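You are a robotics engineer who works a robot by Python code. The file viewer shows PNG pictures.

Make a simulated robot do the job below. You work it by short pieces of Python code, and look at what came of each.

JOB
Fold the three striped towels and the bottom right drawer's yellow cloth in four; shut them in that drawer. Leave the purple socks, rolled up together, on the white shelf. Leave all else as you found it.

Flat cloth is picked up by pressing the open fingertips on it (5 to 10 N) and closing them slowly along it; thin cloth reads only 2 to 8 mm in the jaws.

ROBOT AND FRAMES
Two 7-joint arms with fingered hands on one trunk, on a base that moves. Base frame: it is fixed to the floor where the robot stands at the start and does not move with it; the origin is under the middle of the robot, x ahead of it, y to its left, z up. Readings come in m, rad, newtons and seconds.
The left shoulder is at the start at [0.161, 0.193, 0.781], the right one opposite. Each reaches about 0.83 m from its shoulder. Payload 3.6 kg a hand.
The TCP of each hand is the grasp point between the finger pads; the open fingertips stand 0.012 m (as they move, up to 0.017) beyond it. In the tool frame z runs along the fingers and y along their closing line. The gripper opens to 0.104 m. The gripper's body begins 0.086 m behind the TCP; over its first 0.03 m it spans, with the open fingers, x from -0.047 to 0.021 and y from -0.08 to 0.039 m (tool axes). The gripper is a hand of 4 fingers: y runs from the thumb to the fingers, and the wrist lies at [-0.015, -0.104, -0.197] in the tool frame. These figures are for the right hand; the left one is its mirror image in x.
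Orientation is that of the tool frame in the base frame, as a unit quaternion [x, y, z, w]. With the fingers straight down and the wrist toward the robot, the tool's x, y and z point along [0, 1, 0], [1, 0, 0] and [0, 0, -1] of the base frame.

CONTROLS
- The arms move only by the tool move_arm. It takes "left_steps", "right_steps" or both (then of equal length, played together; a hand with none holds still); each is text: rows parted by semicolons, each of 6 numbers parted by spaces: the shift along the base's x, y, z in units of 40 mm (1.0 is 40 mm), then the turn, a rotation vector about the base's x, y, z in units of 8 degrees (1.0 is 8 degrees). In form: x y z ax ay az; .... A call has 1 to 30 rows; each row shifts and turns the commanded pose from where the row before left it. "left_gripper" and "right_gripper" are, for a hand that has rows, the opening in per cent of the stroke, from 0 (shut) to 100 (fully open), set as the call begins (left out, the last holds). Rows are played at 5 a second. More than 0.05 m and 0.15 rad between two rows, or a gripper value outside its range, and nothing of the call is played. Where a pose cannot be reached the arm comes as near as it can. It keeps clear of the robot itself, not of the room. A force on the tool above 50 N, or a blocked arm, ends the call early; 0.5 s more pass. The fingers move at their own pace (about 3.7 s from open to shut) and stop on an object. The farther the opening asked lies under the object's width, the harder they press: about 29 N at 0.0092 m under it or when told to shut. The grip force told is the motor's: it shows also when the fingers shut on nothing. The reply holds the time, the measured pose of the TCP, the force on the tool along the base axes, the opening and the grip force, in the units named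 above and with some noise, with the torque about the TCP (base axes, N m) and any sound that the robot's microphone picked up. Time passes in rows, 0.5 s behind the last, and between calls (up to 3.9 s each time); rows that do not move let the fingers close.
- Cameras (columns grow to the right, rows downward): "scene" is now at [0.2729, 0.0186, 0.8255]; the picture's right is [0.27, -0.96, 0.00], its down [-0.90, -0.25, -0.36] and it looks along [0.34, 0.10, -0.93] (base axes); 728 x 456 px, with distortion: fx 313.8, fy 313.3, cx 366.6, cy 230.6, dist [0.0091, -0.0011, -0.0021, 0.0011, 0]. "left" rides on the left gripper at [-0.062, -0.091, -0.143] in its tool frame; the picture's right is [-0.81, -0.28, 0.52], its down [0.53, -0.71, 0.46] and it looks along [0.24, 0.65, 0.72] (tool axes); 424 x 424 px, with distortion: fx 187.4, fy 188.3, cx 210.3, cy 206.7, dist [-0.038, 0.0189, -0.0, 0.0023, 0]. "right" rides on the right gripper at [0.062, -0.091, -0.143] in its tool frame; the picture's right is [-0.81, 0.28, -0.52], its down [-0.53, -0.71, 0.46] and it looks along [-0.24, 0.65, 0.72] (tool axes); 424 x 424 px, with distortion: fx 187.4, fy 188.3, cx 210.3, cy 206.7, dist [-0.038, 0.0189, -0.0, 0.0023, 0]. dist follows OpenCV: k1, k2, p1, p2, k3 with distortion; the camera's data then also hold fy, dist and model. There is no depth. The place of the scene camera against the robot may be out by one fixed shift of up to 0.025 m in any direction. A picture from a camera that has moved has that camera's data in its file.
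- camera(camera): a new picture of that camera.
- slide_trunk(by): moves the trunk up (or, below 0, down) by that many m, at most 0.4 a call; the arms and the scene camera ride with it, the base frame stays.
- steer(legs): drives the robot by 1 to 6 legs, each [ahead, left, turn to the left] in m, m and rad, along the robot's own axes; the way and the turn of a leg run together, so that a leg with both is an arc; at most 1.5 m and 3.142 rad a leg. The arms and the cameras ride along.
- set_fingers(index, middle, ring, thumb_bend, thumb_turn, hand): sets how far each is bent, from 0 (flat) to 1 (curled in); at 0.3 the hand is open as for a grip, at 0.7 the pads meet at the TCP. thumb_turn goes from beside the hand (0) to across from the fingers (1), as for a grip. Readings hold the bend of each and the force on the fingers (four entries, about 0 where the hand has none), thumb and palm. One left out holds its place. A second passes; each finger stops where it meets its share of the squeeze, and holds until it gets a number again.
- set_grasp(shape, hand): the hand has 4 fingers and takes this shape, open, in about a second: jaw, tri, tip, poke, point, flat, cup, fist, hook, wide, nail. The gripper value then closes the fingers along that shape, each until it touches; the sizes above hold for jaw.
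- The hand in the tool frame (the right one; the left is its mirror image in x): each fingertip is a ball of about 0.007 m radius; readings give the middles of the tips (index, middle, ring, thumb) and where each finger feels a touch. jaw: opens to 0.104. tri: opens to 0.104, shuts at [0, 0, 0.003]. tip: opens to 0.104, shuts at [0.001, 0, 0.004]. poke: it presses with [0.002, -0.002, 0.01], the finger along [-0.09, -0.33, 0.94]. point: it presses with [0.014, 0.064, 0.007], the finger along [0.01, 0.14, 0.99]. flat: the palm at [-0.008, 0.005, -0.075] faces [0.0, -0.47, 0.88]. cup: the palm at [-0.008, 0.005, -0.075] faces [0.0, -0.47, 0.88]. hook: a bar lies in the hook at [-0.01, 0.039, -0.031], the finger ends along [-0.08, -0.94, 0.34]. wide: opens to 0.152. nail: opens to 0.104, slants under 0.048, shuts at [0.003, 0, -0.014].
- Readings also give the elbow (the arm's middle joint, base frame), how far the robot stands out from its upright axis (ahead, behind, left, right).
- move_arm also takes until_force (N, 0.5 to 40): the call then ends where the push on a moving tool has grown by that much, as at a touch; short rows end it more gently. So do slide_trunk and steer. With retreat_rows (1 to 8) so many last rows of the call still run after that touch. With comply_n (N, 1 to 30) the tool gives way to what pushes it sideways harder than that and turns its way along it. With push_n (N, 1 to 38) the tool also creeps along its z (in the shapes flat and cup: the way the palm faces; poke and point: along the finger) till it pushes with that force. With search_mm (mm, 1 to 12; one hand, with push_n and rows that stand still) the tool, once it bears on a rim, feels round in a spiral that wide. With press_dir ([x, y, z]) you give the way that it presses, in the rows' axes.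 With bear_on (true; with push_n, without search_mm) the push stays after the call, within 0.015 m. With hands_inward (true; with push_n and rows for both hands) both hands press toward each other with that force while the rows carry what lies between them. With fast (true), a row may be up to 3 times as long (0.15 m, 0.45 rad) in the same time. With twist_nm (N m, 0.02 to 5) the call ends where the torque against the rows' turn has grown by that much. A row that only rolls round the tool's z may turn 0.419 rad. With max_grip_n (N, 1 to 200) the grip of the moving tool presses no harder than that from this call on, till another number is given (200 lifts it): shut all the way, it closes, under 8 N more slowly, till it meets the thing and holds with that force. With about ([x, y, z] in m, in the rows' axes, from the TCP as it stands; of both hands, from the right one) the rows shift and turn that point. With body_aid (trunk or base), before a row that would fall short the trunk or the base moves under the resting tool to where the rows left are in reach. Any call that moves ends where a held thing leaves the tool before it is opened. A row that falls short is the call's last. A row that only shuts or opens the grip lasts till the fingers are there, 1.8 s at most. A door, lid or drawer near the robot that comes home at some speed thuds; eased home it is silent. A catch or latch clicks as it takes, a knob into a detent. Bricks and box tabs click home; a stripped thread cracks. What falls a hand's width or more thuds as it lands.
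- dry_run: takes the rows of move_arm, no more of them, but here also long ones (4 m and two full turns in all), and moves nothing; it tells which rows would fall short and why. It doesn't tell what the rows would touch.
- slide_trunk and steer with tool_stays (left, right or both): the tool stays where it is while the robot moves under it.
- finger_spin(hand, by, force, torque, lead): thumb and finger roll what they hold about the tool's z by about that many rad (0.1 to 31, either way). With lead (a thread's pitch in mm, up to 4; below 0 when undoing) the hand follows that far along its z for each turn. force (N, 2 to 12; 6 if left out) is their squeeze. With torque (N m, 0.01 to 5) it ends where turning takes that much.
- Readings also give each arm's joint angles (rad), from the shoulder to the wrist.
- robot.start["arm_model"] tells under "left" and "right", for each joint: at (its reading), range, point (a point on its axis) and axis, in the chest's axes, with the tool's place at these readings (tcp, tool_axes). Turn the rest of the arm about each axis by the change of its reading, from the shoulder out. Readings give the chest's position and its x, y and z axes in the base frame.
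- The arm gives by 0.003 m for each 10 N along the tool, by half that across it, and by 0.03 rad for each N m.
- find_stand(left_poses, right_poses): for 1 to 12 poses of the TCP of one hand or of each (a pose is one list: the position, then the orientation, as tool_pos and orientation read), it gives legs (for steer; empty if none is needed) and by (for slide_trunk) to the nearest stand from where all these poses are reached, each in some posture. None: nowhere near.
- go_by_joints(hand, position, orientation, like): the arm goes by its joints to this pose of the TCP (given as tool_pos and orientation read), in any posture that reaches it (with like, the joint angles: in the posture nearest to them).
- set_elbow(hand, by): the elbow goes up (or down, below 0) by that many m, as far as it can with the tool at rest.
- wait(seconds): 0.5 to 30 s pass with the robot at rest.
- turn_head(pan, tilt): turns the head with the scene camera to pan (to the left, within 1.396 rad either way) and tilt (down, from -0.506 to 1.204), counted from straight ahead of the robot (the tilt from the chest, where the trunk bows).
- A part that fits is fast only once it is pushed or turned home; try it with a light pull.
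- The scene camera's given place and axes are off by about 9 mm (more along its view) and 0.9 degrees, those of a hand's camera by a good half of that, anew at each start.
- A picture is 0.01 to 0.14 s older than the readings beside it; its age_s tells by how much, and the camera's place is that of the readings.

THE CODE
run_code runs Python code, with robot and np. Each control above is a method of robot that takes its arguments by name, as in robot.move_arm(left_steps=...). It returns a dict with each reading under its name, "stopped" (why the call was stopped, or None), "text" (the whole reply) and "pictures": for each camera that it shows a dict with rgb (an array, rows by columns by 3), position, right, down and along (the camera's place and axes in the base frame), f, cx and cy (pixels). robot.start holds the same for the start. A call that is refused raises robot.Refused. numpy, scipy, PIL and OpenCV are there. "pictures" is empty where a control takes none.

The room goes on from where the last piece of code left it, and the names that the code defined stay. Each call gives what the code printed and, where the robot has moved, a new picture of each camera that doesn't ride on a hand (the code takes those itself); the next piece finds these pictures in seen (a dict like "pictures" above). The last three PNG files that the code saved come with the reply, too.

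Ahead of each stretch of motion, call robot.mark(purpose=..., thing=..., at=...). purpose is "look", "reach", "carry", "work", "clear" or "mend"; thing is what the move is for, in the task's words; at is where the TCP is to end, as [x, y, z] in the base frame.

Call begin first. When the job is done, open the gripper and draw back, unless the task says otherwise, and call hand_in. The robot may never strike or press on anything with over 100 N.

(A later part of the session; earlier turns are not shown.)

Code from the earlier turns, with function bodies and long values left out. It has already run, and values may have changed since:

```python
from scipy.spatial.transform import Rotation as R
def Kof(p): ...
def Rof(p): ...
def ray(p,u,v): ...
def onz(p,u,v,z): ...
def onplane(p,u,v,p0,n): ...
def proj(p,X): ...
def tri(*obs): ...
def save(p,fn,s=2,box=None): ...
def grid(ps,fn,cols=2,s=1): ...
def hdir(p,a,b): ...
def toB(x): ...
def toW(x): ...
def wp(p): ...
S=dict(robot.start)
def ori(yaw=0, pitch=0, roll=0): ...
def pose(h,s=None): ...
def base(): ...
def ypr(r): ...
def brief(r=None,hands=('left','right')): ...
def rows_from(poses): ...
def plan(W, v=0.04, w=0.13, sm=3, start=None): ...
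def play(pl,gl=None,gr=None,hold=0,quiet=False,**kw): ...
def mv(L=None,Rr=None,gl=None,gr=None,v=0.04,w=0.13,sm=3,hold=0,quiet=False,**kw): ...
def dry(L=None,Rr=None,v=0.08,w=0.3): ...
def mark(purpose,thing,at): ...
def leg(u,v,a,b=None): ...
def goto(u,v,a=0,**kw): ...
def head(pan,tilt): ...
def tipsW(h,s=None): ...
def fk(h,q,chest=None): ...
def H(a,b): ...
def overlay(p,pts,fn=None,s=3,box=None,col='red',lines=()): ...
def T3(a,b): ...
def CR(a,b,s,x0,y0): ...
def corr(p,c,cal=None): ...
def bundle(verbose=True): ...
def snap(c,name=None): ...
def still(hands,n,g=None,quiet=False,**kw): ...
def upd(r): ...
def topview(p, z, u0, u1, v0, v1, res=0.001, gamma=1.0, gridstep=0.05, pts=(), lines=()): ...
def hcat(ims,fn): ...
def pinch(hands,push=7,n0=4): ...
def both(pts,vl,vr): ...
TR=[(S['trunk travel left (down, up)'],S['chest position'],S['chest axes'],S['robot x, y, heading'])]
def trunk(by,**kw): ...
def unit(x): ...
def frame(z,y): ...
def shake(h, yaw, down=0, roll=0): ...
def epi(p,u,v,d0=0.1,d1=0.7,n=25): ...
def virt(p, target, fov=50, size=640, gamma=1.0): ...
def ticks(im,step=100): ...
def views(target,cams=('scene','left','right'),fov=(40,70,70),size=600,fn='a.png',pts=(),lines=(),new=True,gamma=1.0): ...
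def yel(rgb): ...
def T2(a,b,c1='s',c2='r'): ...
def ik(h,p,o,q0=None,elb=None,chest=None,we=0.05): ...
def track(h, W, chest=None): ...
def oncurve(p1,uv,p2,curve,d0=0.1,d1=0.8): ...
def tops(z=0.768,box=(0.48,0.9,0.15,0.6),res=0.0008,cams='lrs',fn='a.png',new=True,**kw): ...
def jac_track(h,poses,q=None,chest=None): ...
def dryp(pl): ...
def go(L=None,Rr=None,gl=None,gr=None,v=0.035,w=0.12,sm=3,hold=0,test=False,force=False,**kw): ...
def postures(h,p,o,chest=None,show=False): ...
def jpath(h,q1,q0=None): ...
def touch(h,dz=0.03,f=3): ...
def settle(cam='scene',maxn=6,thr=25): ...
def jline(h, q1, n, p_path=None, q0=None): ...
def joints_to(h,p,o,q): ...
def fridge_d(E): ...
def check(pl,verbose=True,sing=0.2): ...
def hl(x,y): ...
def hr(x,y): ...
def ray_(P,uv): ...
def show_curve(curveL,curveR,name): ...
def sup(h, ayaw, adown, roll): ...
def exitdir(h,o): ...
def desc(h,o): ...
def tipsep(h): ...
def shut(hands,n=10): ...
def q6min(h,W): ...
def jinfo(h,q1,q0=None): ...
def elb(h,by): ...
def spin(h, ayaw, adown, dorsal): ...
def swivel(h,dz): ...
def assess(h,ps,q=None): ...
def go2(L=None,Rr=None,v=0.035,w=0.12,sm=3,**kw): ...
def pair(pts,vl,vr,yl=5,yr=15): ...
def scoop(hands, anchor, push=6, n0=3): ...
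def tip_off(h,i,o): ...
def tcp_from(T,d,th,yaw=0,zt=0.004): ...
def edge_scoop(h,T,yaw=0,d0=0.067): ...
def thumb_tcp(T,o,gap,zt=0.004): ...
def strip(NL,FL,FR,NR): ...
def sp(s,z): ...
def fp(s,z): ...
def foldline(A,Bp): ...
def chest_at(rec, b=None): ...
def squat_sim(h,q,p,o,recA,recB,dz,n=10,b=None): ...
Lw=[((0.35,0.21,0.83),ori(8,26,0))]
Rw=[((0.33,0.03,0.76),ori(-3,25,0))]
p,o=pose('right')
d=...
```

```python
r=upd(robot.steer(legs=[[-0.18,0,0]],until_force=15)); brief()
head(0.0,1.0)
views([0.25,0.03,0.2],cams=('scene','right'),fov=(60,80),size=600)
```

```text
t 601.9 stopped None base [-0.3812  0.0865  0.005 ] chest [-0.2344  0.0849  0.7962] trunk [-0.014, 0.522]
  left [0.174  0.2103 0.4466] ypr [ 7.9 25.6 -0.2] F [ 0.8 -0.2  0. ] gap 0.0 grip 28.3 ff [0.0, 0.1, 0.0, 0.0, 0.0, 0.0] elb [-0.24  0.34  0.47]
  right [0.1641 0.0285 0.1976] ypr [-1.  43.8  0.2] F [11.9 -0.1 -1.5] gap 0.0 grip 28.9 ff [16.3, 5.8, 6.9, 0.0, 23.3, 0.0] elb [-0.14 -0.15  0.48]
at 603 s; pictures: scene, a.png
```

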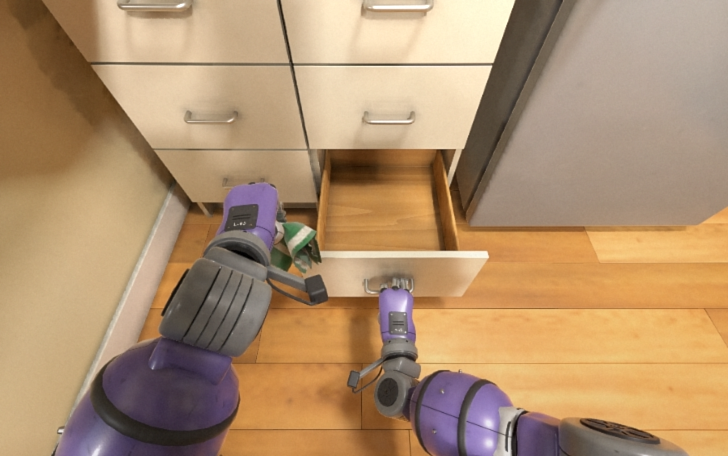

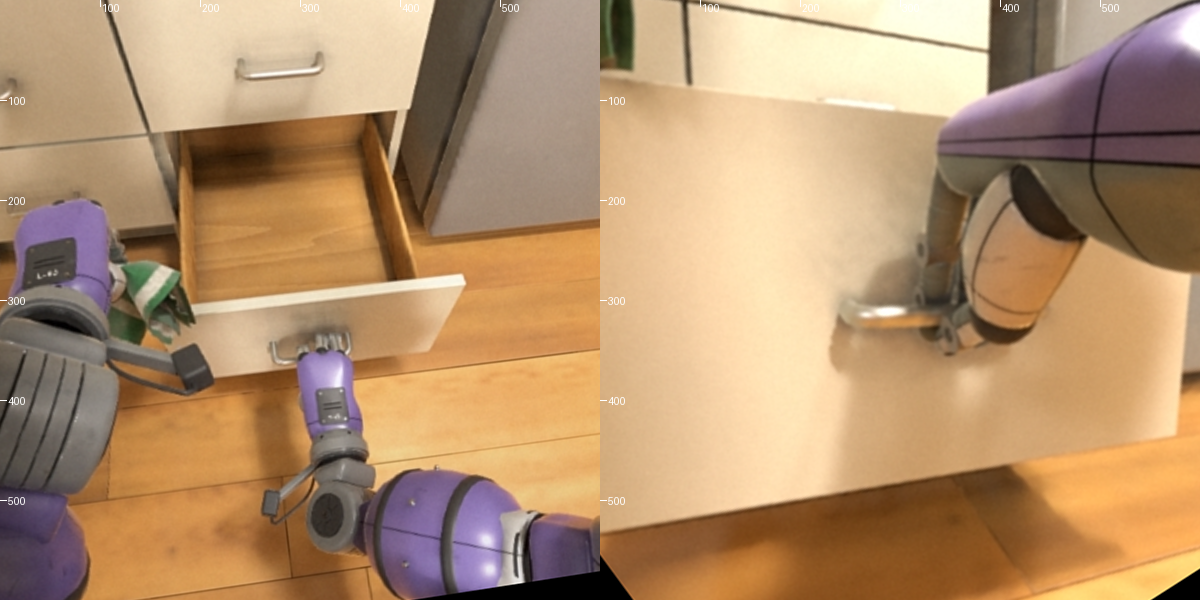

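```python
mark('clear','bottom right drawer',(0.09,-0.02,0.44))
still(['right'],5,g=27,quiet=True)
p,o=pose('right'); z=o.as_matrix()[:,2]
Rw=[(p-0.045*z,o),((0.10,0.01,0.33),ori(8,25,0)),((0.085,-0.02,0.44),ori(25,5,0))]
pl_=pose('left')[0]
Lw=[(pl_+[-0.005,0,0],ori(8,24,0)),((0.12,0.19,0.445),ori(5,12,0)),((0.08,0.17,0.44),ori(0,2,0))]
go2(L=Lw,Rr=Rw,v=[0.012,0.03,0.03])
mark('carry','green striped towel',(0.49,0.10,0.14))
goto(-0.088,0.025,0.0)
head(0.1,1.1)
views([0.42,0.05,0.22],cams=('scene','left','right'),fov=(50,90,90),size=600)
```

```text
l q [ 0.72  0.16 -0.5   2.45 -0.24 -1.67  0.44] |q6|>1.15 m j4 0.06 elb [-0.23  0.31  0.47] vmax 0.34 zmin 0.47 
  r q [ 1.47  1.03 -1.26  2.46  0.28 -1.17  1.03] |q6|>1.13 m j4 0.05 elb [-0.1  -0.36  0.64] fr 0.44 
t 610.4 stopped None base [-0.3813  0.0865  0.005 ] chest [-0.235   0.085   0.7959] trunk [-0.014, 0.522]
  left [0.0801 0.1698 0.4402] ypr [0.  2.  0.2] F [ 0.1 -0.1 -0.5] gap 0.0 grip 29.2 ff [0.1, 0.0, 0.0, 0.0, 0.0, 0.0] elb [-0.22  0.33  0.47]
  right [ 0.0865 -0.0174  0.4457] ypr [25.6  4.8  0.2] F [ 0.  -0.5  0.7] gap 0.0273 grip 0.1 ff [0.0, 0.0, 0.0, 0.1, 0.0, 0.0] elb [-0.08 -0.36  0.68]
t 612.7 stopped None base [-0.0914  0.0196 -0.01  ] chest [0.0555 0.0201 0.7959] trunk [-0.013, 0.523]
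  left [0.3716 0.1023 0.4403] ypr [-0.3  2.   0.2] F [ 0.1  0.2 -0.5] gap 0.0 grip 29.0 ff [0.0, 0.1, 0.0, 0.0, 0.1, 0.0] elb [0.07 0.26 0.47]
  right [ 0.3768 -0.085   0.4454] ypr [25.1  4.9  0.2] F [-0.2 -0.6  0.3] gap 0.0273 grip 0.1 ff [0.0, 0.1, 0.1, 0.0, 0.0, 0.1] elb [ 0.21 -0.43  0.68]
at 615 s; pictures: scene, a.png
```

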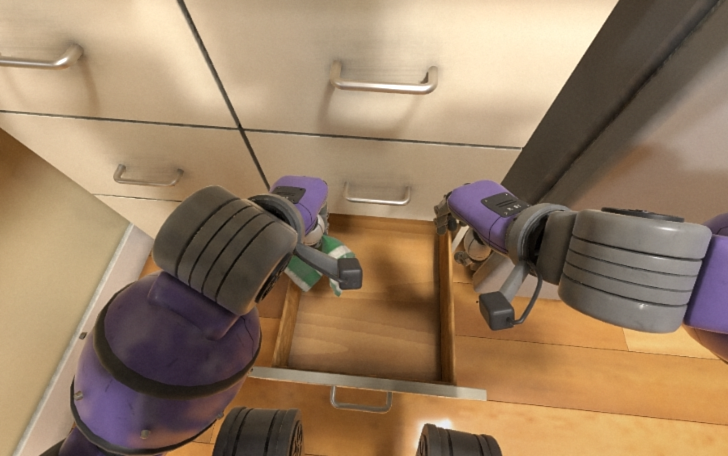

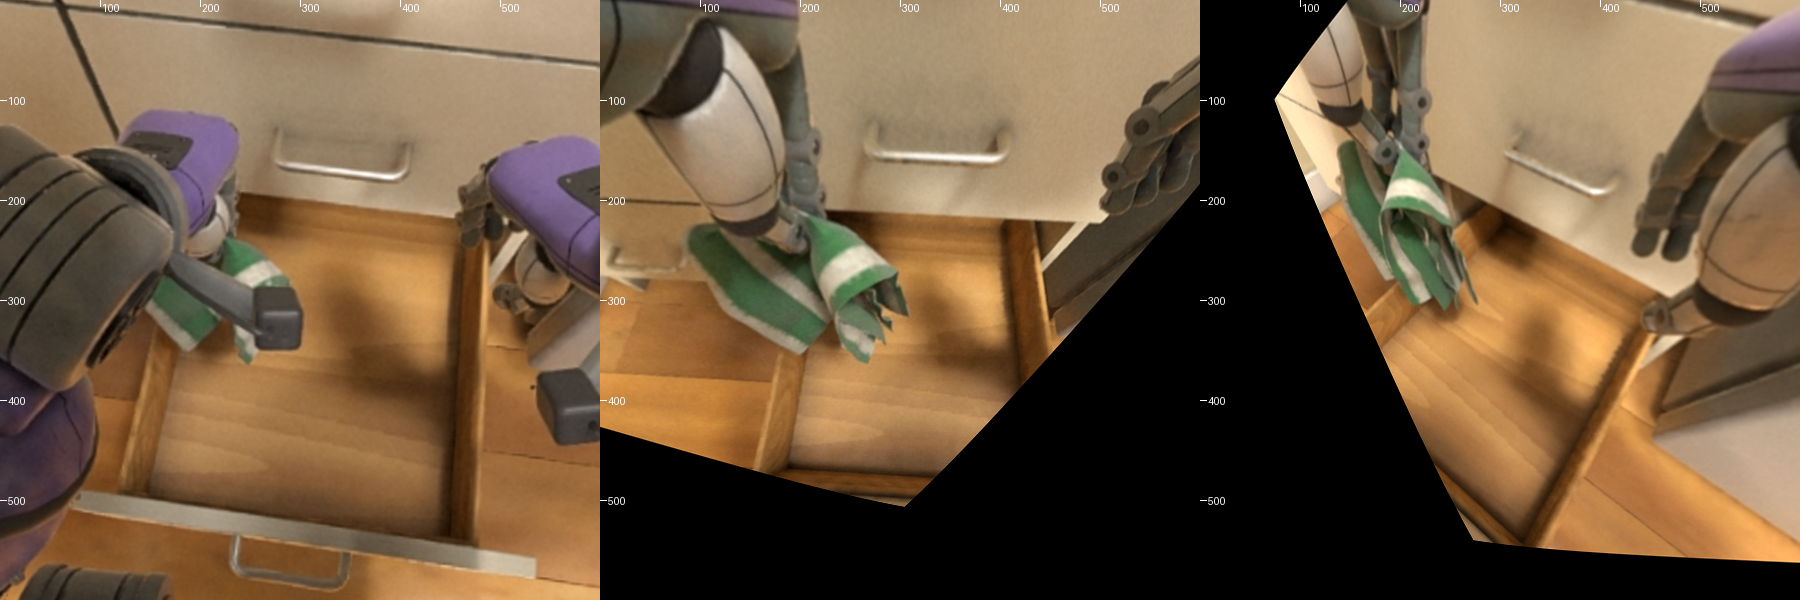

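```python
vL=0.094
Lw=[((0.35,vL,0.27),ori(0,0,0)),((0.355,vL,0.228),ori(0,0,0)),((0.42,vL,0.175),ori(0,-4,0)),((0.468,vL,0.143),ori(0,-10,0))]
go2(L=Lw,v=[0.025,0.012,0.012,0.012],hold=1)
views([0.42,vL,0.13],cams=('scene','left','right'),fov=(24,80,45),size=600)
```

```text
l q [ 1.06  0.09 -0.57  1.06 -0.08 -0.81  0.64] |q6|>0.81 m j4 0.08 elb [0.17 0.22 0.48] vmax 0.28 zmin 0.47 
t 622.0 stopped None base [-0.0909  0.0195 -0.01  ] chest [0.056  0.0199 0.7961] trunk [-0.013, 0.523]
  left [0.4665 0.0936 0.1426] ypr [ -0. -10.  -0.] F [0.1 0.4 0.3] gap 0.0 grip 28.5 ff [0.1, 0.0, 0.0, 0.0, 0.0, 0.1] elb [0.18 0.24 0.49]
at 622 s; pictures: scene, a.png
```

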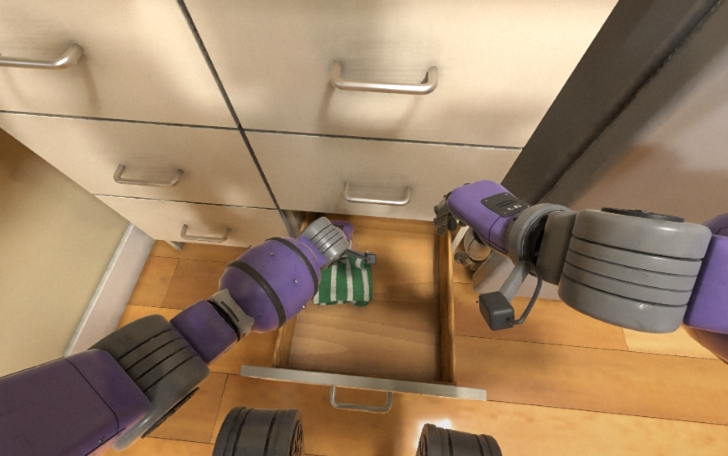

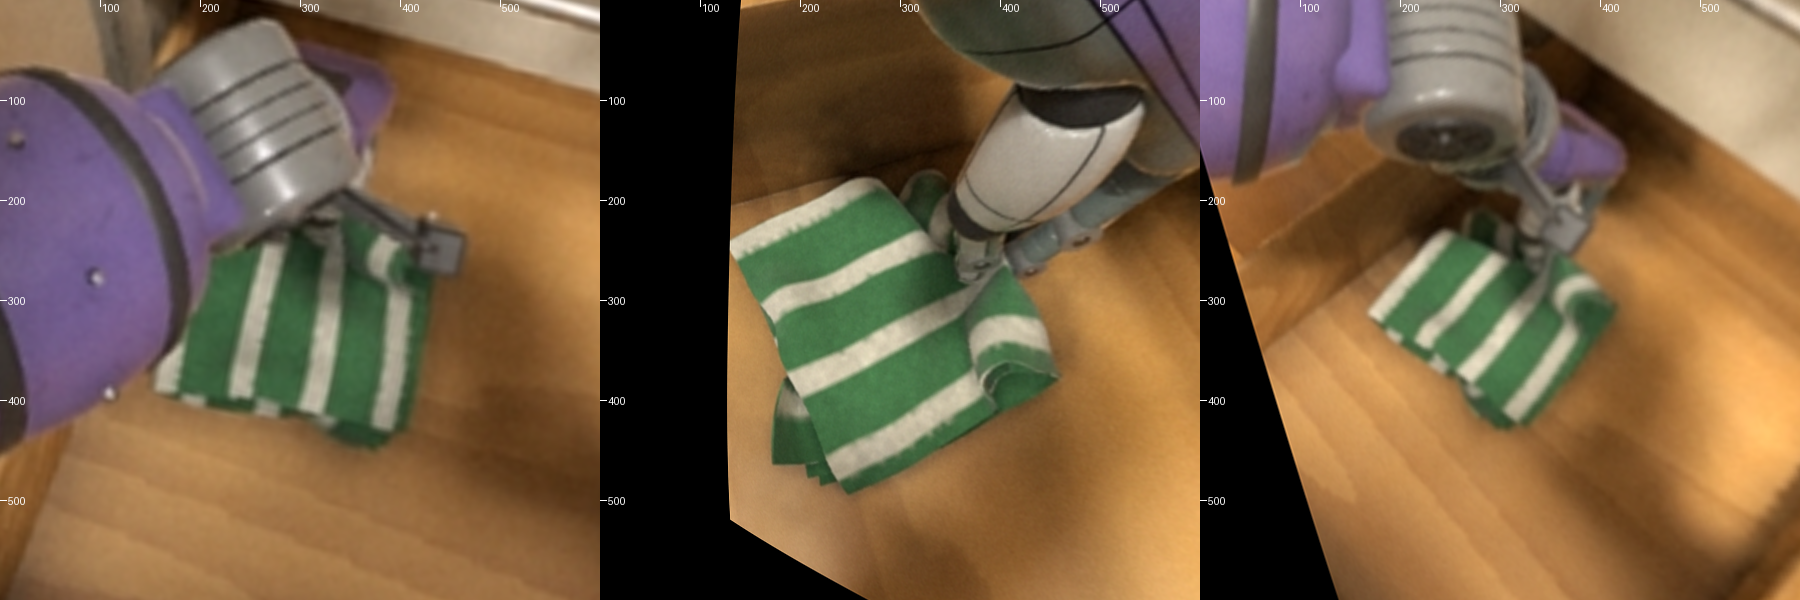

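```python
mark('clear','green striped towel',(0.40,vL,0.30))
go2(L=[((0.485,vL,0.142),ori(0,-4,0)),((0.503,vL,0.144),ori(0,0,0))],gl=36,v=0.004,sm=1,hold=2)
views([0.45,vL,0.13],cams=('scene','left','right'),fov=(24,80,45),size=600)
```

```text
l q [ 1.11  0.12 -0.69  0.97 -0.25 -0.63  0.9 ] |q6|>0.63 m j2 0.52 elb [0.18 0.23 0.49] vmax 0.24 zmin 0.49 
t 624.6 stopped None base [-0.0909  0.0195 -0.01  ] chest [0.056  0.0199 0.796 ] trunk [-0.013, 0.523]
  left [0.5029 0.0943 0.1438] ypr [-0.1 -0.2  0.1] F [ 0.2  0.1 -0.1] gap 0.038 grip 0.1 ff [0.1, 0.0, 0.0, 0.0, 0.1, 0.0] elb [0.18 0.23 0.49]
at 625 s; pictures: scene, a.png
```

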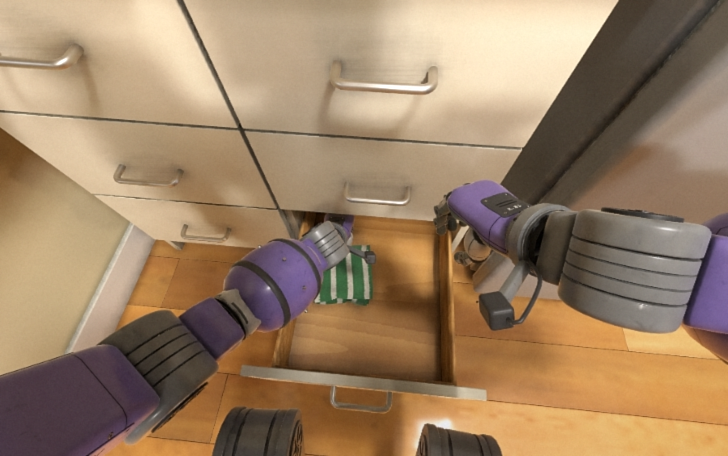

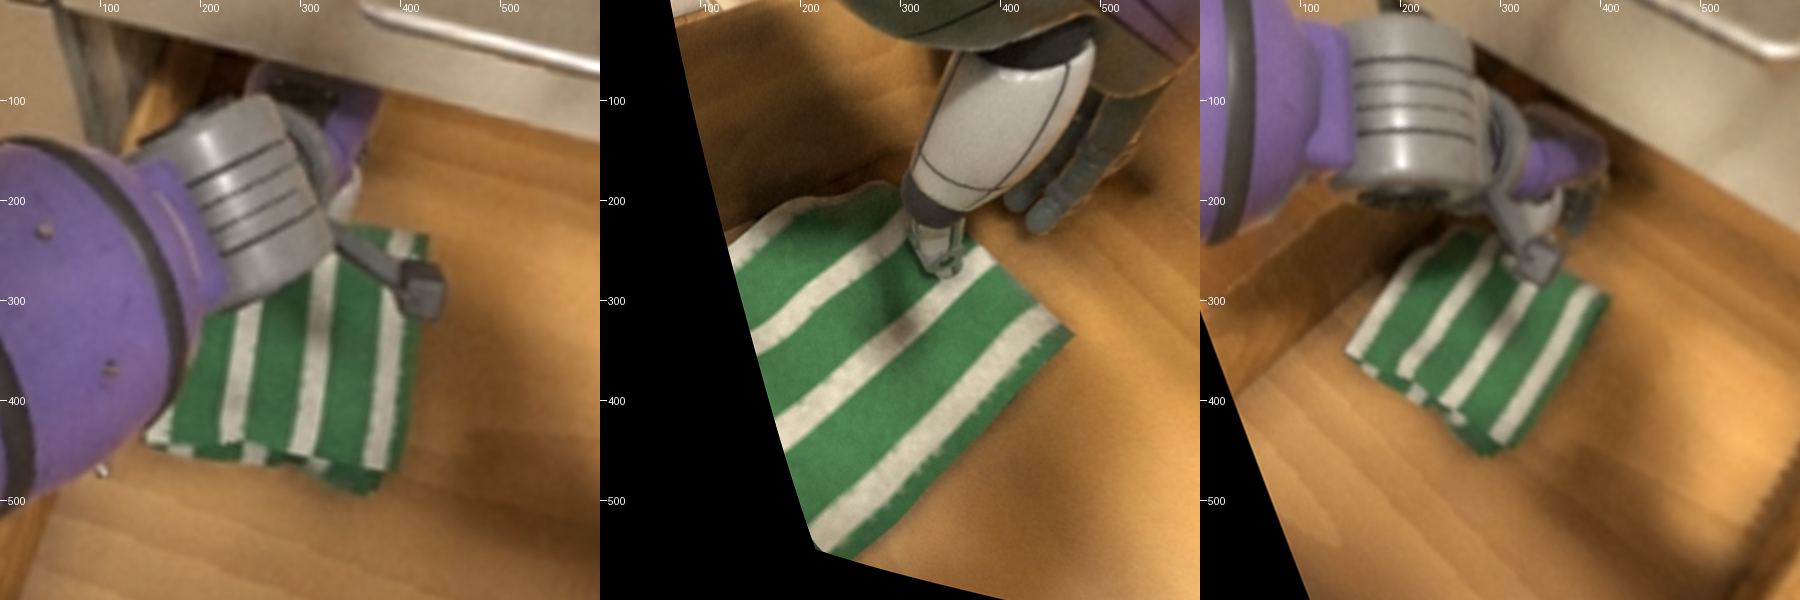

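```python
go2(L=[((0.49,vL,0.168),None),((0.42,vL,0.21),None),((0.36,0.12,0.33),ori(0,5,0)),((0.34,0.16,0.42),ori(5,12,0))],v=[0.012,0.025,0.03,0.03])
tops(0.127,box=(0.25,0.58,-0.15,0.20),res=0.0006,cams='sr')
```

```text
l q [ 0.35  0.24 -0.39  2.45 -0.47 -1.19  0.58] |q6|>0.66 m j4 0.06 elb [-0.04  0.28  0.5 ] vmax 0.36 zmin 0.48 ['REACH']
DRY: left hand would fall short: row 16 (row 16: joint 4 at its end (1 is at the shoulder); short by 0.011 m and 0.017 rad; the last pose is in reach with the trunk moved by 0.05 m; with body_aid the robot looks for a place from which the rows are in reach)
Traceback (most recent call last):
  File "code199", line 2, in <module>
    go2(L=[((0.49,vL,0.168),None),((0.42,vL,0.21),None),((0.36,0.12,0.33),ori(0,5,0)),((0.34,0.16,0.42),ori(5,12,0))],v=[0.012,0.025,0.03,0.03])
    ~~~^^^^^^^^^^^^^^^^^^^^^^^^^^^^^^^^^^^^^^^^^^^^^^^^^^^^^^^^^^^^^^^^^^^^^^^^^^^^^^^^^^^^^^^^^^^^^^^^^^^^^^^^^^^^^^^^^^^^^^^^^^^^^^^^^^^^^^^^^
  File "code127", line 28, in go2
    return go(L=L,Rr=Rr,v=v,w=w,sm=sm,**kw)
  File "code64", line 44, in go
    if not (a and b) and not force: raise RuntimeError('not played')
                                    ^^^^^^^^^^^^^^^^^^^^^^^^^^^^^^^^
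RuntimeError: not played
at 625 s; pictures: scene
```

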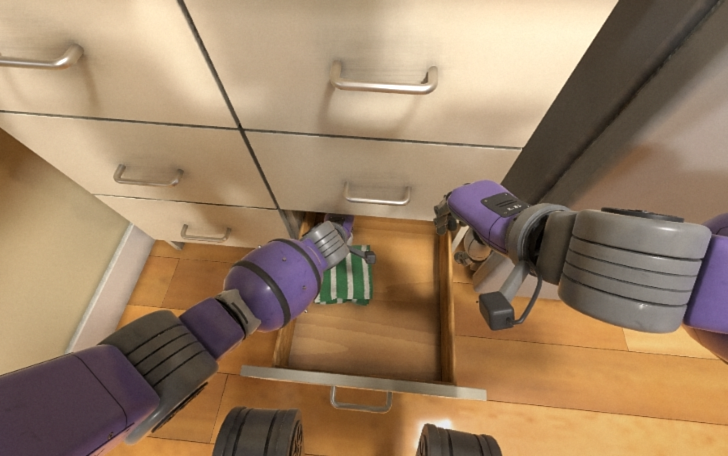

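```python
go2(L=[((0.49,vL,0.168),None),((0.42,vL,0.21),None),((0.36,0.14,0.30),ori(0,5,0)),((0.34,0.19,0.33),ori(0,10,0))],v=[0.012,0.025,0.03,0.03])
tops(0.127,box=(0.25,0.58,-0.15,0.20),res=0.0006,cams='sr')
```

```text
l q [ 0.42  0.71 -0.53  2.28 -0.35 -1.01  1.02] |q6|>0.66 m j4 0.24 elb [-0.    0.41  0.55] vmax 0.41 zmin 0.48 
t 627.8 stopped None base [-0.0909  0.0195 -0.01  ] chest [0.056  0.0199 0.796 ] trunk [-0.013, 0.523]
  left [0.3395 0.1895 0.3312] ypr [-0.1 10.   0.1] F [ 0.3 -0.  -0.2] gap 0.038 grip 0.1 ff [0.0, 0.0, 0.1, 0.0, 0.1, 0.1] elb [-0.    0.41  0.55]
at 628 s; pictures: scene, a.png
```

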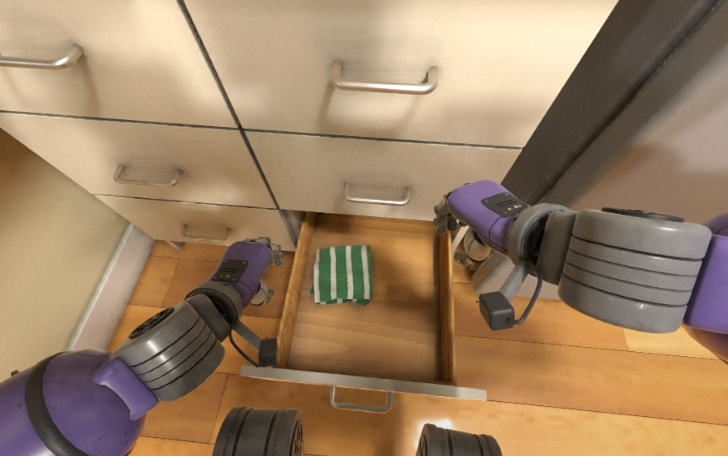

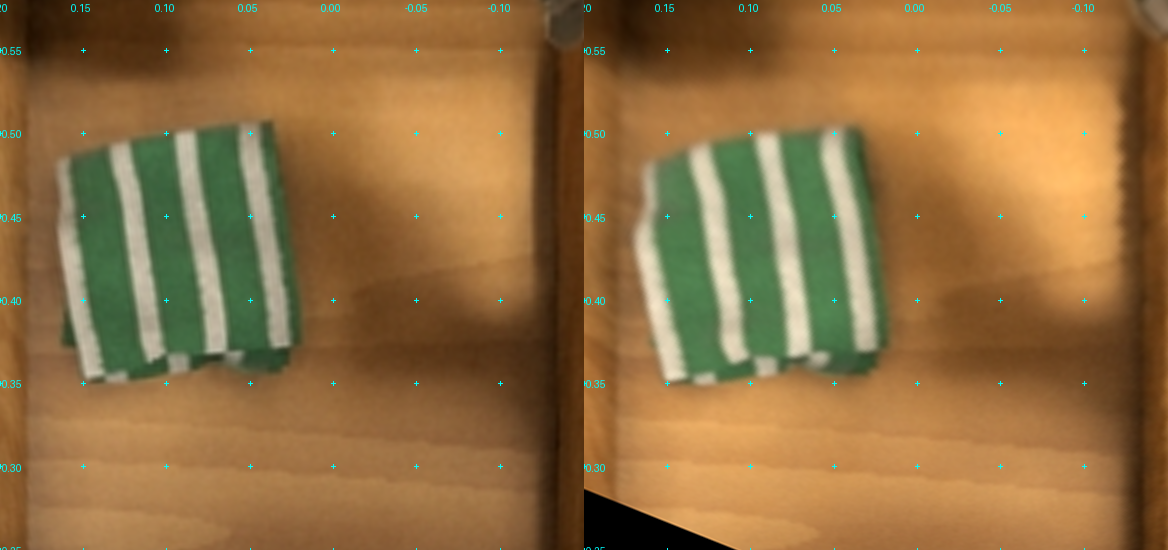

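```python
def chest_travel(up_left):
    # interpolate the recorded trunk states by the travel that is left upward
    recs=sorted([TR[2],TR[4],TR[6],TR[0]],key=lambda r:r[0][1]); xs=[r[0][1] for r in recs]
    i=min(len(xs)-2,max(0,np.searchsorted(xs,up_left)-1)); f=(up_left-xs[i])/(xs[i+1]-xs[i])
    (c0,C0),(c1,C1)=chest_at(recs[i]),chest_at(recs[i+1]); r0,r1=R.from_matrix(C0),R.from_matrix(C1)
    return c0+(c1-c0)*f,(R.from_rotvec(f*(r1*r0.inv()).as_rotvec())*r0).as_matrix()
def tcp_fing(F,d,th,yaw,zt=0.004,h='left'):
    o=ori(yaw,th,0); M=o.as_matrix(); return np.array(F)-M[:,1]*d/2-M[:,2]*zt,o
Fy=np.array((0.492,0.287,0.772))
for h,start in (('left',(0.34,0.19,0.33)),('right',(0.377,-0.085,0.445))):
  for rise in (0.25,0.33,0.42):
    ch=chest_travel(0.523-rise); q=swivel(h,-0.1)[0]
    p,o=pose(h); q=jac_track(h,[(p+[0,0,rise],o)],q,ch)[0][0]
    W=[((0.36,0.2 if h=='left' else 0.05,0.83),ori(10,25,0)),(tcp_fing(Fy+[0,0,0.06],0.085,35,12)),tcp_fing(Fy,0.085,37,12),tcp_fing(Fy,0.016,0,12),((0.45,0.2,0.92),ori(5,5,0))]
    pl=plan({h:W},start={h:(p+[0,0,rise],o)})[h]; T=jac_track(h,pl,q,ch); Q=np.array([x[0] for x in T]); E=np.array([x[2][3] for x in T])
    print(h,rise,'err %.3f'%max(x[1] for x in T),'q6',Q[:,5].min().round(2),Q[:,5].max().round(2),'q4max',Q[:,3].max().round(2),'q2min',Q[:,1].min().round(2),'q7',Q[:,6].max().round(2),'elb v',E[:,1].min().round(2),E[:,1].max().round(2),'z',E[:,2].min().round(2),'fr %.2f'%fridge_d(E))
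```

```text
left 0.25 err 0.055 q6 -2.01 -0.94 q4max 2.48 q2min -0.4 q7 0.15 elb v 0.09 0.24 z 0.73 fr 0.38
left 0.33 err 0.000 q6 -1.98 -0.7 q4max 2.46 q2min -0.02 q7 0.24 elb v 0.2 0.27 z 0.8 fr 0.53
left 0.42 err 0.000 q6 -1.66 -0.39 q4max 2.2 q2min -0.02 q7 0.3 elb v 0.2 0.27 z 0.89 fr 0.57
right 0.25 err 0.000 q6 -1.87 -1.22 q4max 2.45 q2min -0.4 q7 1.2 elb v -0.39 -0.03 z 0.78 fr 0.19
right 0.33 err 0.039 q6 -1.56 -1.08 q4max 2.31 q2min -0.39 q7 1.43 elb v -0.39 -0.03 z 0.84 fr 0.18
right 0.42 err 0.112 q6 -1.33 -0.91 q4max 2.18 q2min -0.39 q7 1.85 elb v -0.38 -0.04 z 0.91 fr 0.20
at 628 s; pictures: none, as the robot has not moved
```

```python
mark('reach','yellow cloth',(0.48,0.285,0.776))
elb('left',-0.07)
trunk(0.40)
head(0.3,0.75)
p1,o1=tcp_fing(Fy+[0,0,0.045],0.085,35,12)
go2(L=[((0.36,0.22,0.83),ori(8,22,0)),(p1,o1)],gl=68,v=0.03)
print(np.round(tipsW('left'),3))
views([0.47,0.285,0.765],cams=('scene','left','right'),fov=(30,70,40),size=620,pts=[t-[0,0,0.045] for t in tipsW('left')])
```

```text
>> left hand out of reach, approached as far as the arm can: row 1
left elbow [-0.085  0.237  0.511] [0.216, 0.082, -0.07, 2.278, -0.086, -0.843, 0.152] None
t 634.8 stopped None base [-0.0909  0.0195 -0.01  ] chest [-0.0416  0.0207  1.1895] trunk [-0.413, 0.123]
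  left [0.3397 0.1898 0.7297] ypr [-0.  10.4  0.1] F [ 0.3 -0.1 -0.3] gap 0.038 grip 0.0 ff [0.0, 0.0, 0.0, 0.0, 0.0, 0.0] elb [-0.08  0.23  0.87]
  right [ 0.3773 -0.0849  0.8441] ypr [25.1  4.7  0.3] F [ 0.1 -0.1  0.4] gap 0.0273 grip 0.1 ff [0.0, 0.0, 0.1, 0.0, 0.0, 0.1] elb [ 0.11 -0.39  1.  ]
[0.53, 0.26, 0.27, 0.48] [0.8825, 0.1145, -0.4561]
  l q [ 0.36  0.04  0.1   1.89 -0.19 -0.54  0.25] |q6|>0.54 m j4 0.25 elb [-0.03  0.23  0.87] vmax 0.23 zmin 0.87 
t 638.3 stopped None base [-0.0909  0.0195 -0.01  ] chest [-0.0416  0.0207  1.1892] trunk [-0.413, 0.123]
  left [0.4561 0.2792 0.7968] ypr [12.1 35.3 -0.4] F [ 1.2 -0.4  0.4] gap 0.0697 grip 0.1 ff [0.1, 0.0, 0.1, 0.0, 0.0, 0.1] elb [-0.03  0.28  0.87]
[[0.494 0.282 0.818]
 [0.49  0.298 0.818]
 [0.484 0.315 0.821]
 [0.423 0.272 0.77 ]]
at 638 s; pictures: scene, a.png
```

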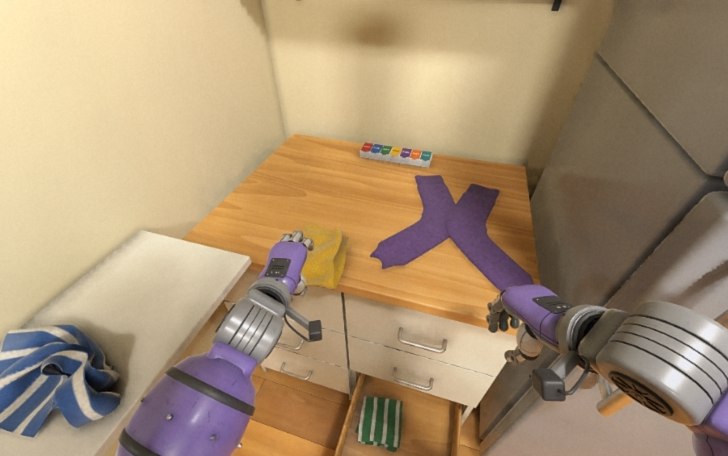

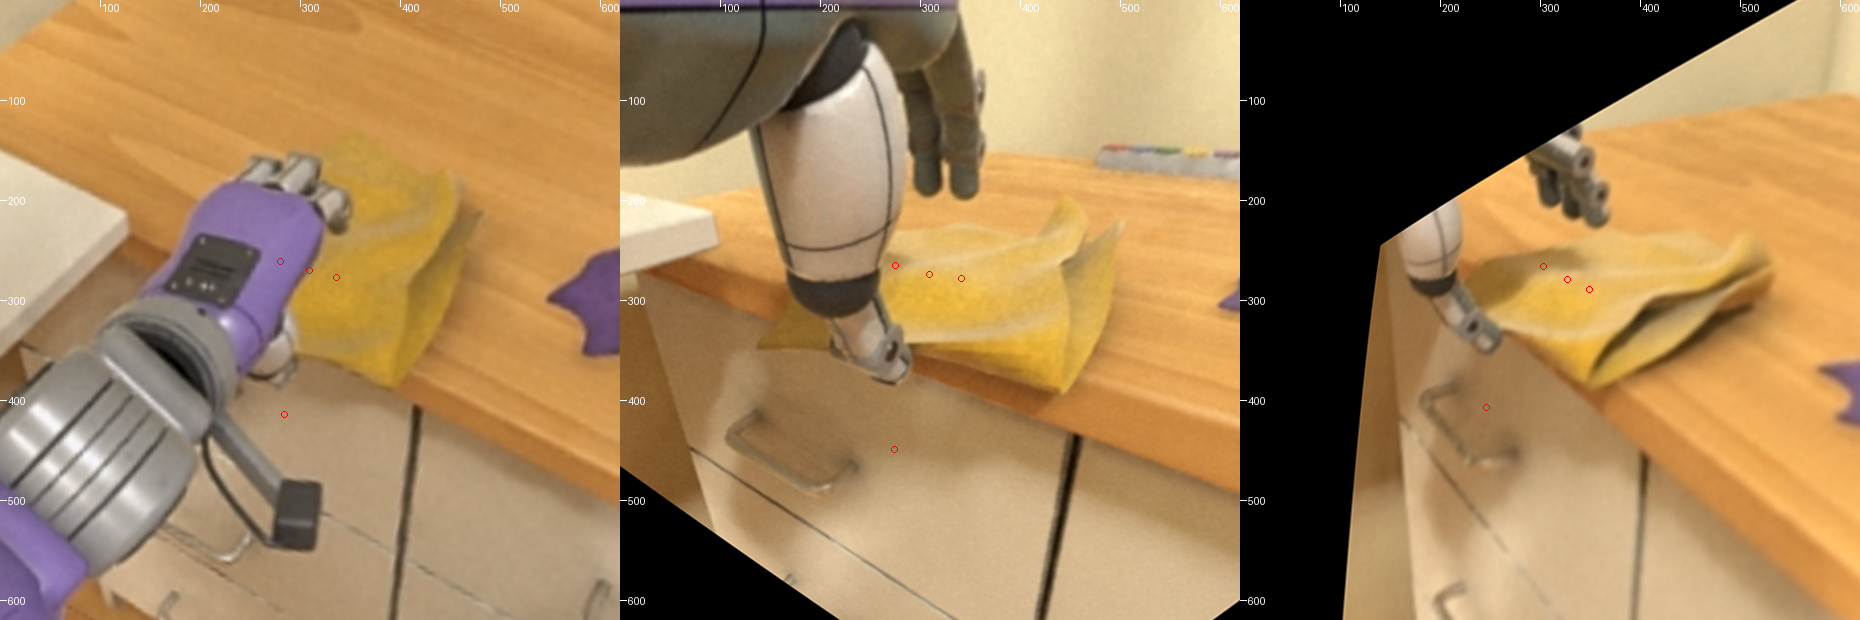

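```python
p,o=pose('left')
play(plan({'left':[(p+[-0.005,0,-0.015],None),(p+[-0.003,0,-0.05],None)]},0.004,0.1,1),until_force=1.5,quiet=True)
tw=tipsW('left'); print(np.round(tw,3).tolist())
F=(tw[0]+tw[1])/2; F[:2]=F[:2]-o.as_matrix()[:2,0]*0.0025
ths=[35,37,38,38,37,34,28,20,12,5,1,0,0,0]
ps=[pose('left')]+[tcp_fing(F+[0.001*min(i,3),0,0.0002*i],max(0.017,0.084-0.0056*i),ths[i],12) for i in range(1,14)]
pl={'left':ps}; assert check(pl) and dryp(pl)
r=play(pl,gl=0,hold=3,max_grip_n=200); print(tipsep('left'),np.round(tipsW('left'),3).tolist())
views([0.49,0.285,0.775],cams=('scene','left','right'),fov=(30,70,36),size=620)
```

```text
[[0.491, 0.281, 0.77], [0.487, 0.297, 0.771], [0.481, 0.314, 0.774], [0.42, 0.271, 0.722]]
  l q [ 0.82  0.45 -0.26  1.62  0.22 -1.26  0.49] |q6|>0.37 m j2 0.56 elb [0.1  0.34 0.92] vmax 0.34 zmin 0.87 
t 646.1 stopped None base [-0.0909  0.0195 -0.01  ] chest [-0.0417  0.0207  1.1897] trunk [-0.413, 0.123]
  left [0.4836 0.2855 0.7766] ypr [11.7 -0.1  0.3] F [-0.1  0.   0.1] gap 0.0 grip 28.6 ff [0.1, 0.0, 0.0, 0.0, 0.1, 0.0] elb [0.1  0.33 0.92]
[0.0143 0.0135 0.0094] [[0.489, 0.281, 0.771], [0.485, 0.299, 0.773], [0.478, 0.313, 0.775], [0.474, 0.284, 0.772]]
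at 646 s; pictures: scene, a.png
```

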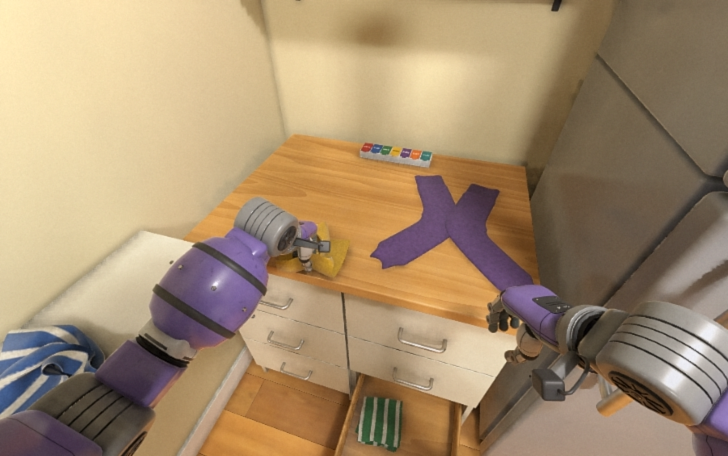

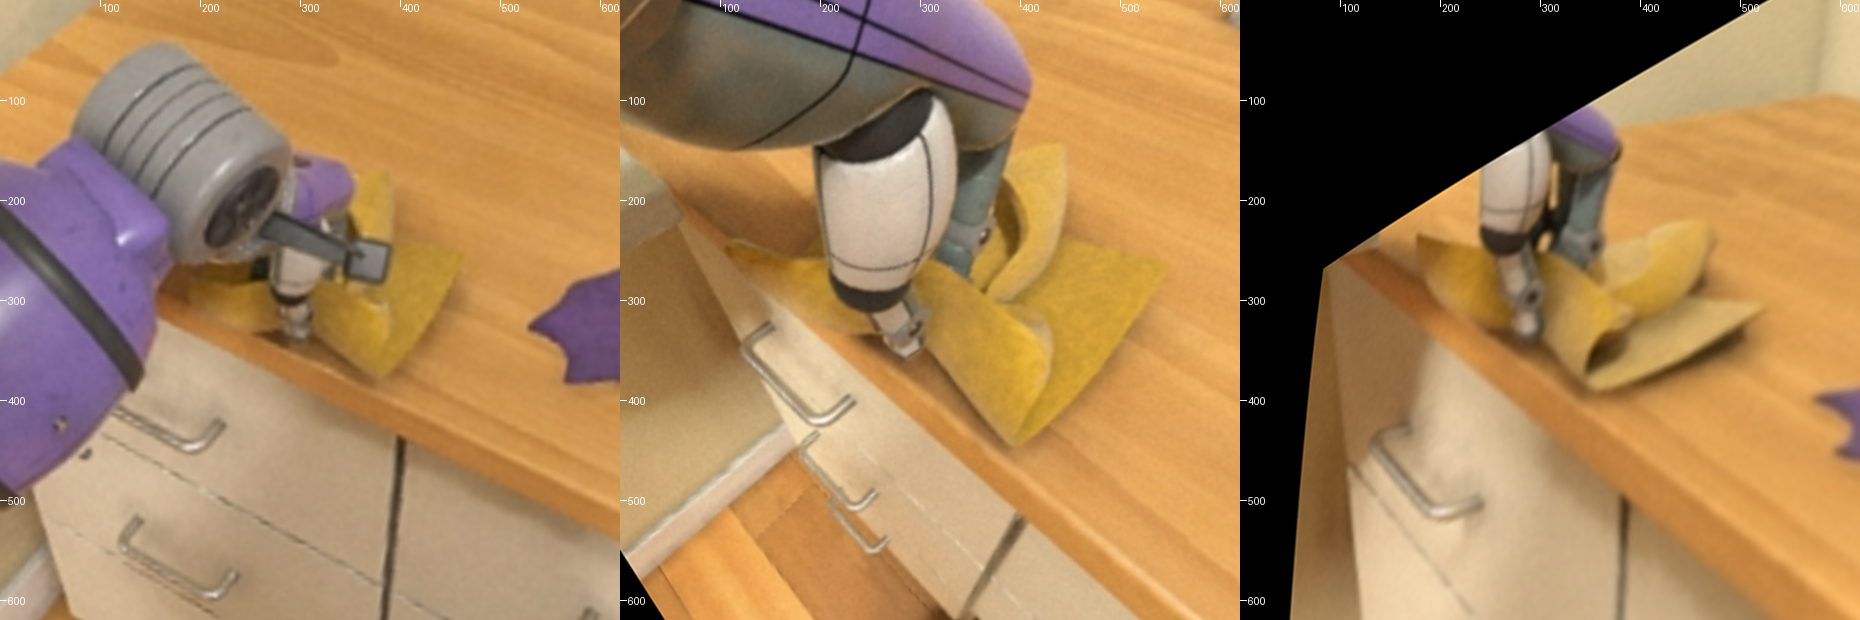

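```python
p,o=pose('left')
mark('carry','yellow cloth',(0.49,-0.055,0.14))
go2(L=[(p+[0.01,0,0.06],o),(p+[0.02,0,0.15],o)],v=0.012)
print(tipsep('left'))
views(pose('left')[0]-[0,0,0.05],cams=('scene','left','right'),fov=(36,80,40),size=620)
```

```text
l q [ 1.09  0.45 -0.21  1.75  0.31 -1.66  0.42] |q6|>1.28 m j6 0.35 elb [0.17 0.34 0.97] vmax 0.34 zmin 0.92 
t 649.4 stopped None base [-0.0909  0.0195 -0.01  ] chest [-0.0416  0.0207  1.1893] trunk [-0.413, 0.123]
  left [0.5042 0.2855 0.9275] ypr [11.7 -0.1  0.3] F [ 0.   0.2 -0.9] gap 0.0 grip 29.0 ff [0.0, 0.1, 0.0, 0.1, 0.0, 0.1] elb [0.17 0.34 0.97]
[0.0129 0.0096 0.008 ]
at 650 s; pictures: scene, a.png
```

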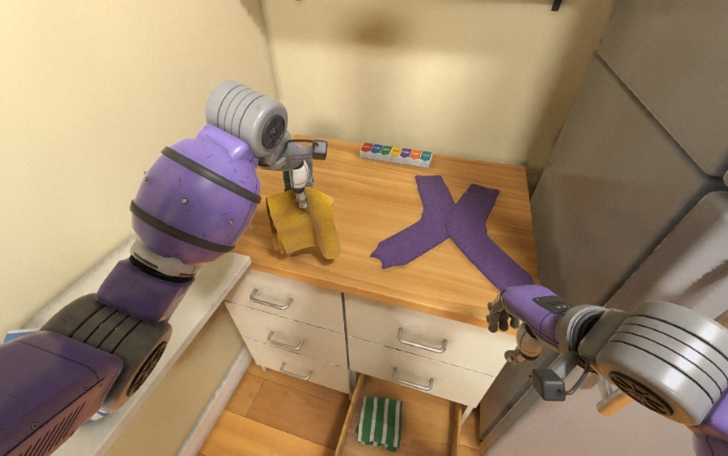

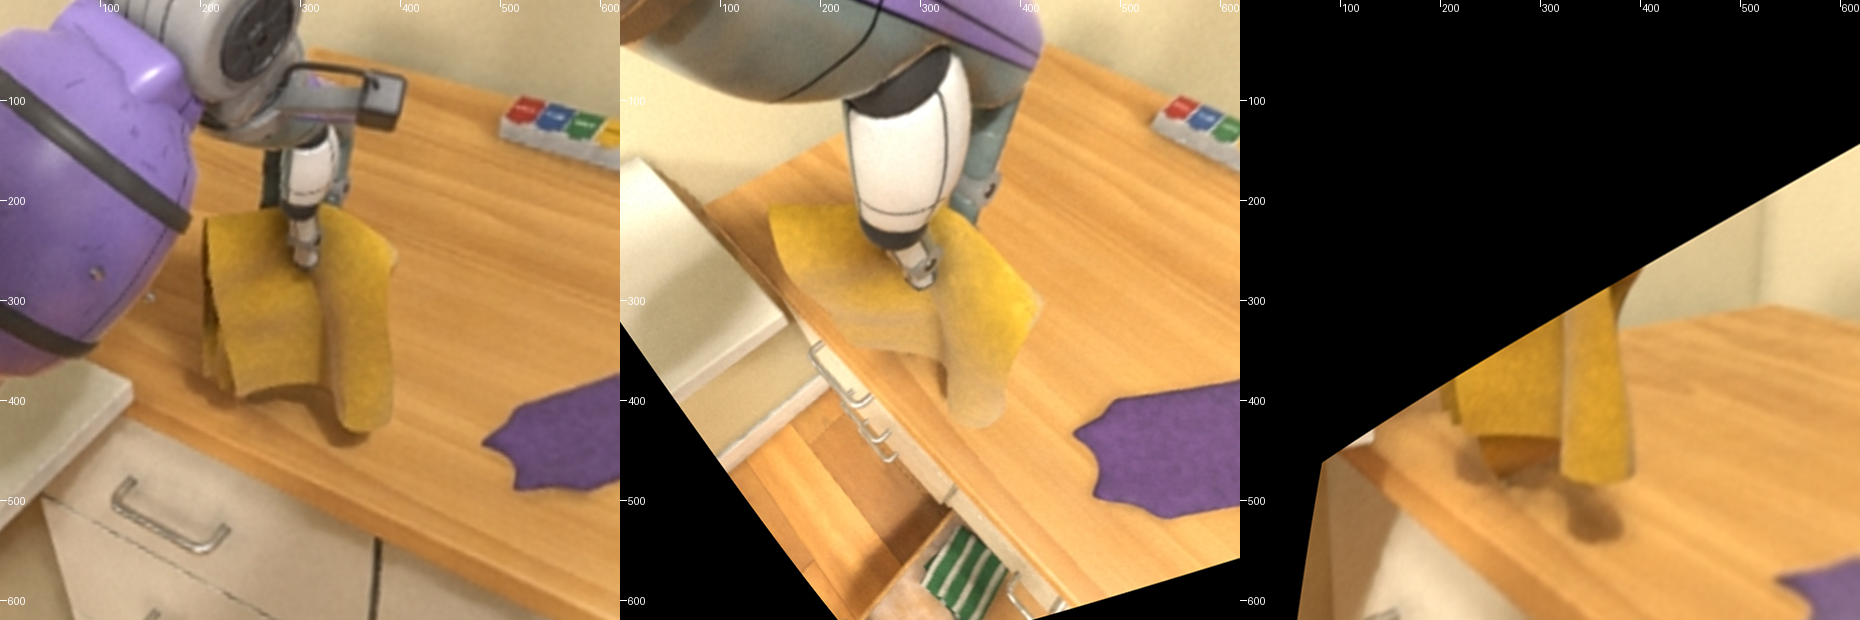

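```python
Lw=[((0.47,0.24,0.97),ori(8,0,0)),((0.37,0.08,0.95),ori(0,0,0))]
Rw=[((0.33,-0.13,0.82),ori(35,8,0)),((0.27,-0.21,0.76),ori(48,12,0))]
go2(L=Lw,Rr=Rw,v=0.02)
settle(maxn=3)
views(pose('left')[0]-[0,0,0.06],cams=('scene','left','right'),fov=(36,80,50),size=620)
```

```text
l q [ 1.18  0.38 -0.76  2.25  0.35 -2.    0.94] |q6|>1.68 m j6 0.00 elb [0.19 0.31 0.97] vmax 0.34 zmin 0.94 
  r q [ 0.99  1.4  -1.36  2.05  1.01 -0.09 -0.07] |q6|>0.09 m j4 0.28 elb [ 0.02 -0.48  1.11] fr 0.16 ['SING']
Traceback (most recent call last):
  File "code205", line 4, in <module>
    go2(L=Lw,Rr=Rw,v=0.02)
    ~~~^^^^^^^^^^^^^^^^^^^
  File "code127", line 28, in go2
    return go(L=L,Rr=Rr,v=v,w=w,sm=sm,**kw)
  File "code64", line 44, in go
    if not (a and b) and not force: raise RuntimeError('not played')
                                    ^^^^^^^^^^^^^^^^^^^^^^^^^^^^^^^^
RuntimeError: not played
at 650 s; pictures: scene
```

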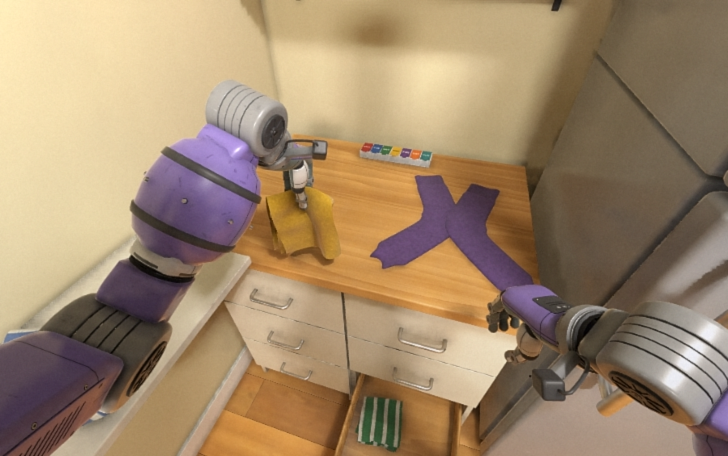

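```python
elb('right',-0.09)
Lw=[((0.47,0.24,0.96),ori(8,3,0)),((0.39,0.15,0.93),ori(0,5,0)),((0.365,0.07,0.84),ori(-5,3,0))]
Rw=[((0.35,-0.11,0.83),ori(30,4,0)),((0.31,-0.16,0.80),ori(38,3,0)),((0.28,-0.20,0.76),ori(45,2,0))]
go2(L=Lw,Rr=Rw,v=0.02)
settle(maxn=3)
views(pose('left')[0]-[0,0,0.06],cams=('scene','left','right'),fov=(36,80,60),size=620)
```

```text
right elbow [ 0.063 -0.306  0.911] [0.702, 0.48, -0.429, 2.157, 0.449, -1.379, 0.232] None
  l q [ 0.74  0.28 -0.65  2.16 -0.01 -1.62  0.64] |q6|>1.62 m j6 0.18 elb [0.08 0.28 0.89] vmax 0.34 zmin 0.89 
  r q [ 0.24  0.94 -0.22  2.1   1.   -0.86 -0.32] |q6|>0.86 m j4 0.30 elb [-0.04 -0.42  0.99] fr 0.15 
t 655.6 stopped None base [-0.0909  0.0195 -0.01  ] chest [-0.0417  0.0206  1.1898] trunk [-0.413, 0.123]
  left [0.3653 0.0698 0.8406] ypr [-4.9  3.2 -0.1] F [ 0.3  0.2 -0.4] gap 0.0 grip 28.8 ff [0.1, 0.0, 0.0, 0.0, 0.0, 0.0] elb [0.08 0.28 0.89]
  right [ 0.28   -0.2007  0.7599] ypr [44.7  2.1  0.1] F [-0.1 -0.4  0.6] gap 0.0273 grip 0.1 ff [0.1, 0.1, 0.0, 0.1, 0.0, 0.1] elb [-0.04 -0.42  0.99]
moving px 335
moving px 1
at 657 s; pictures: scene, a.png
```

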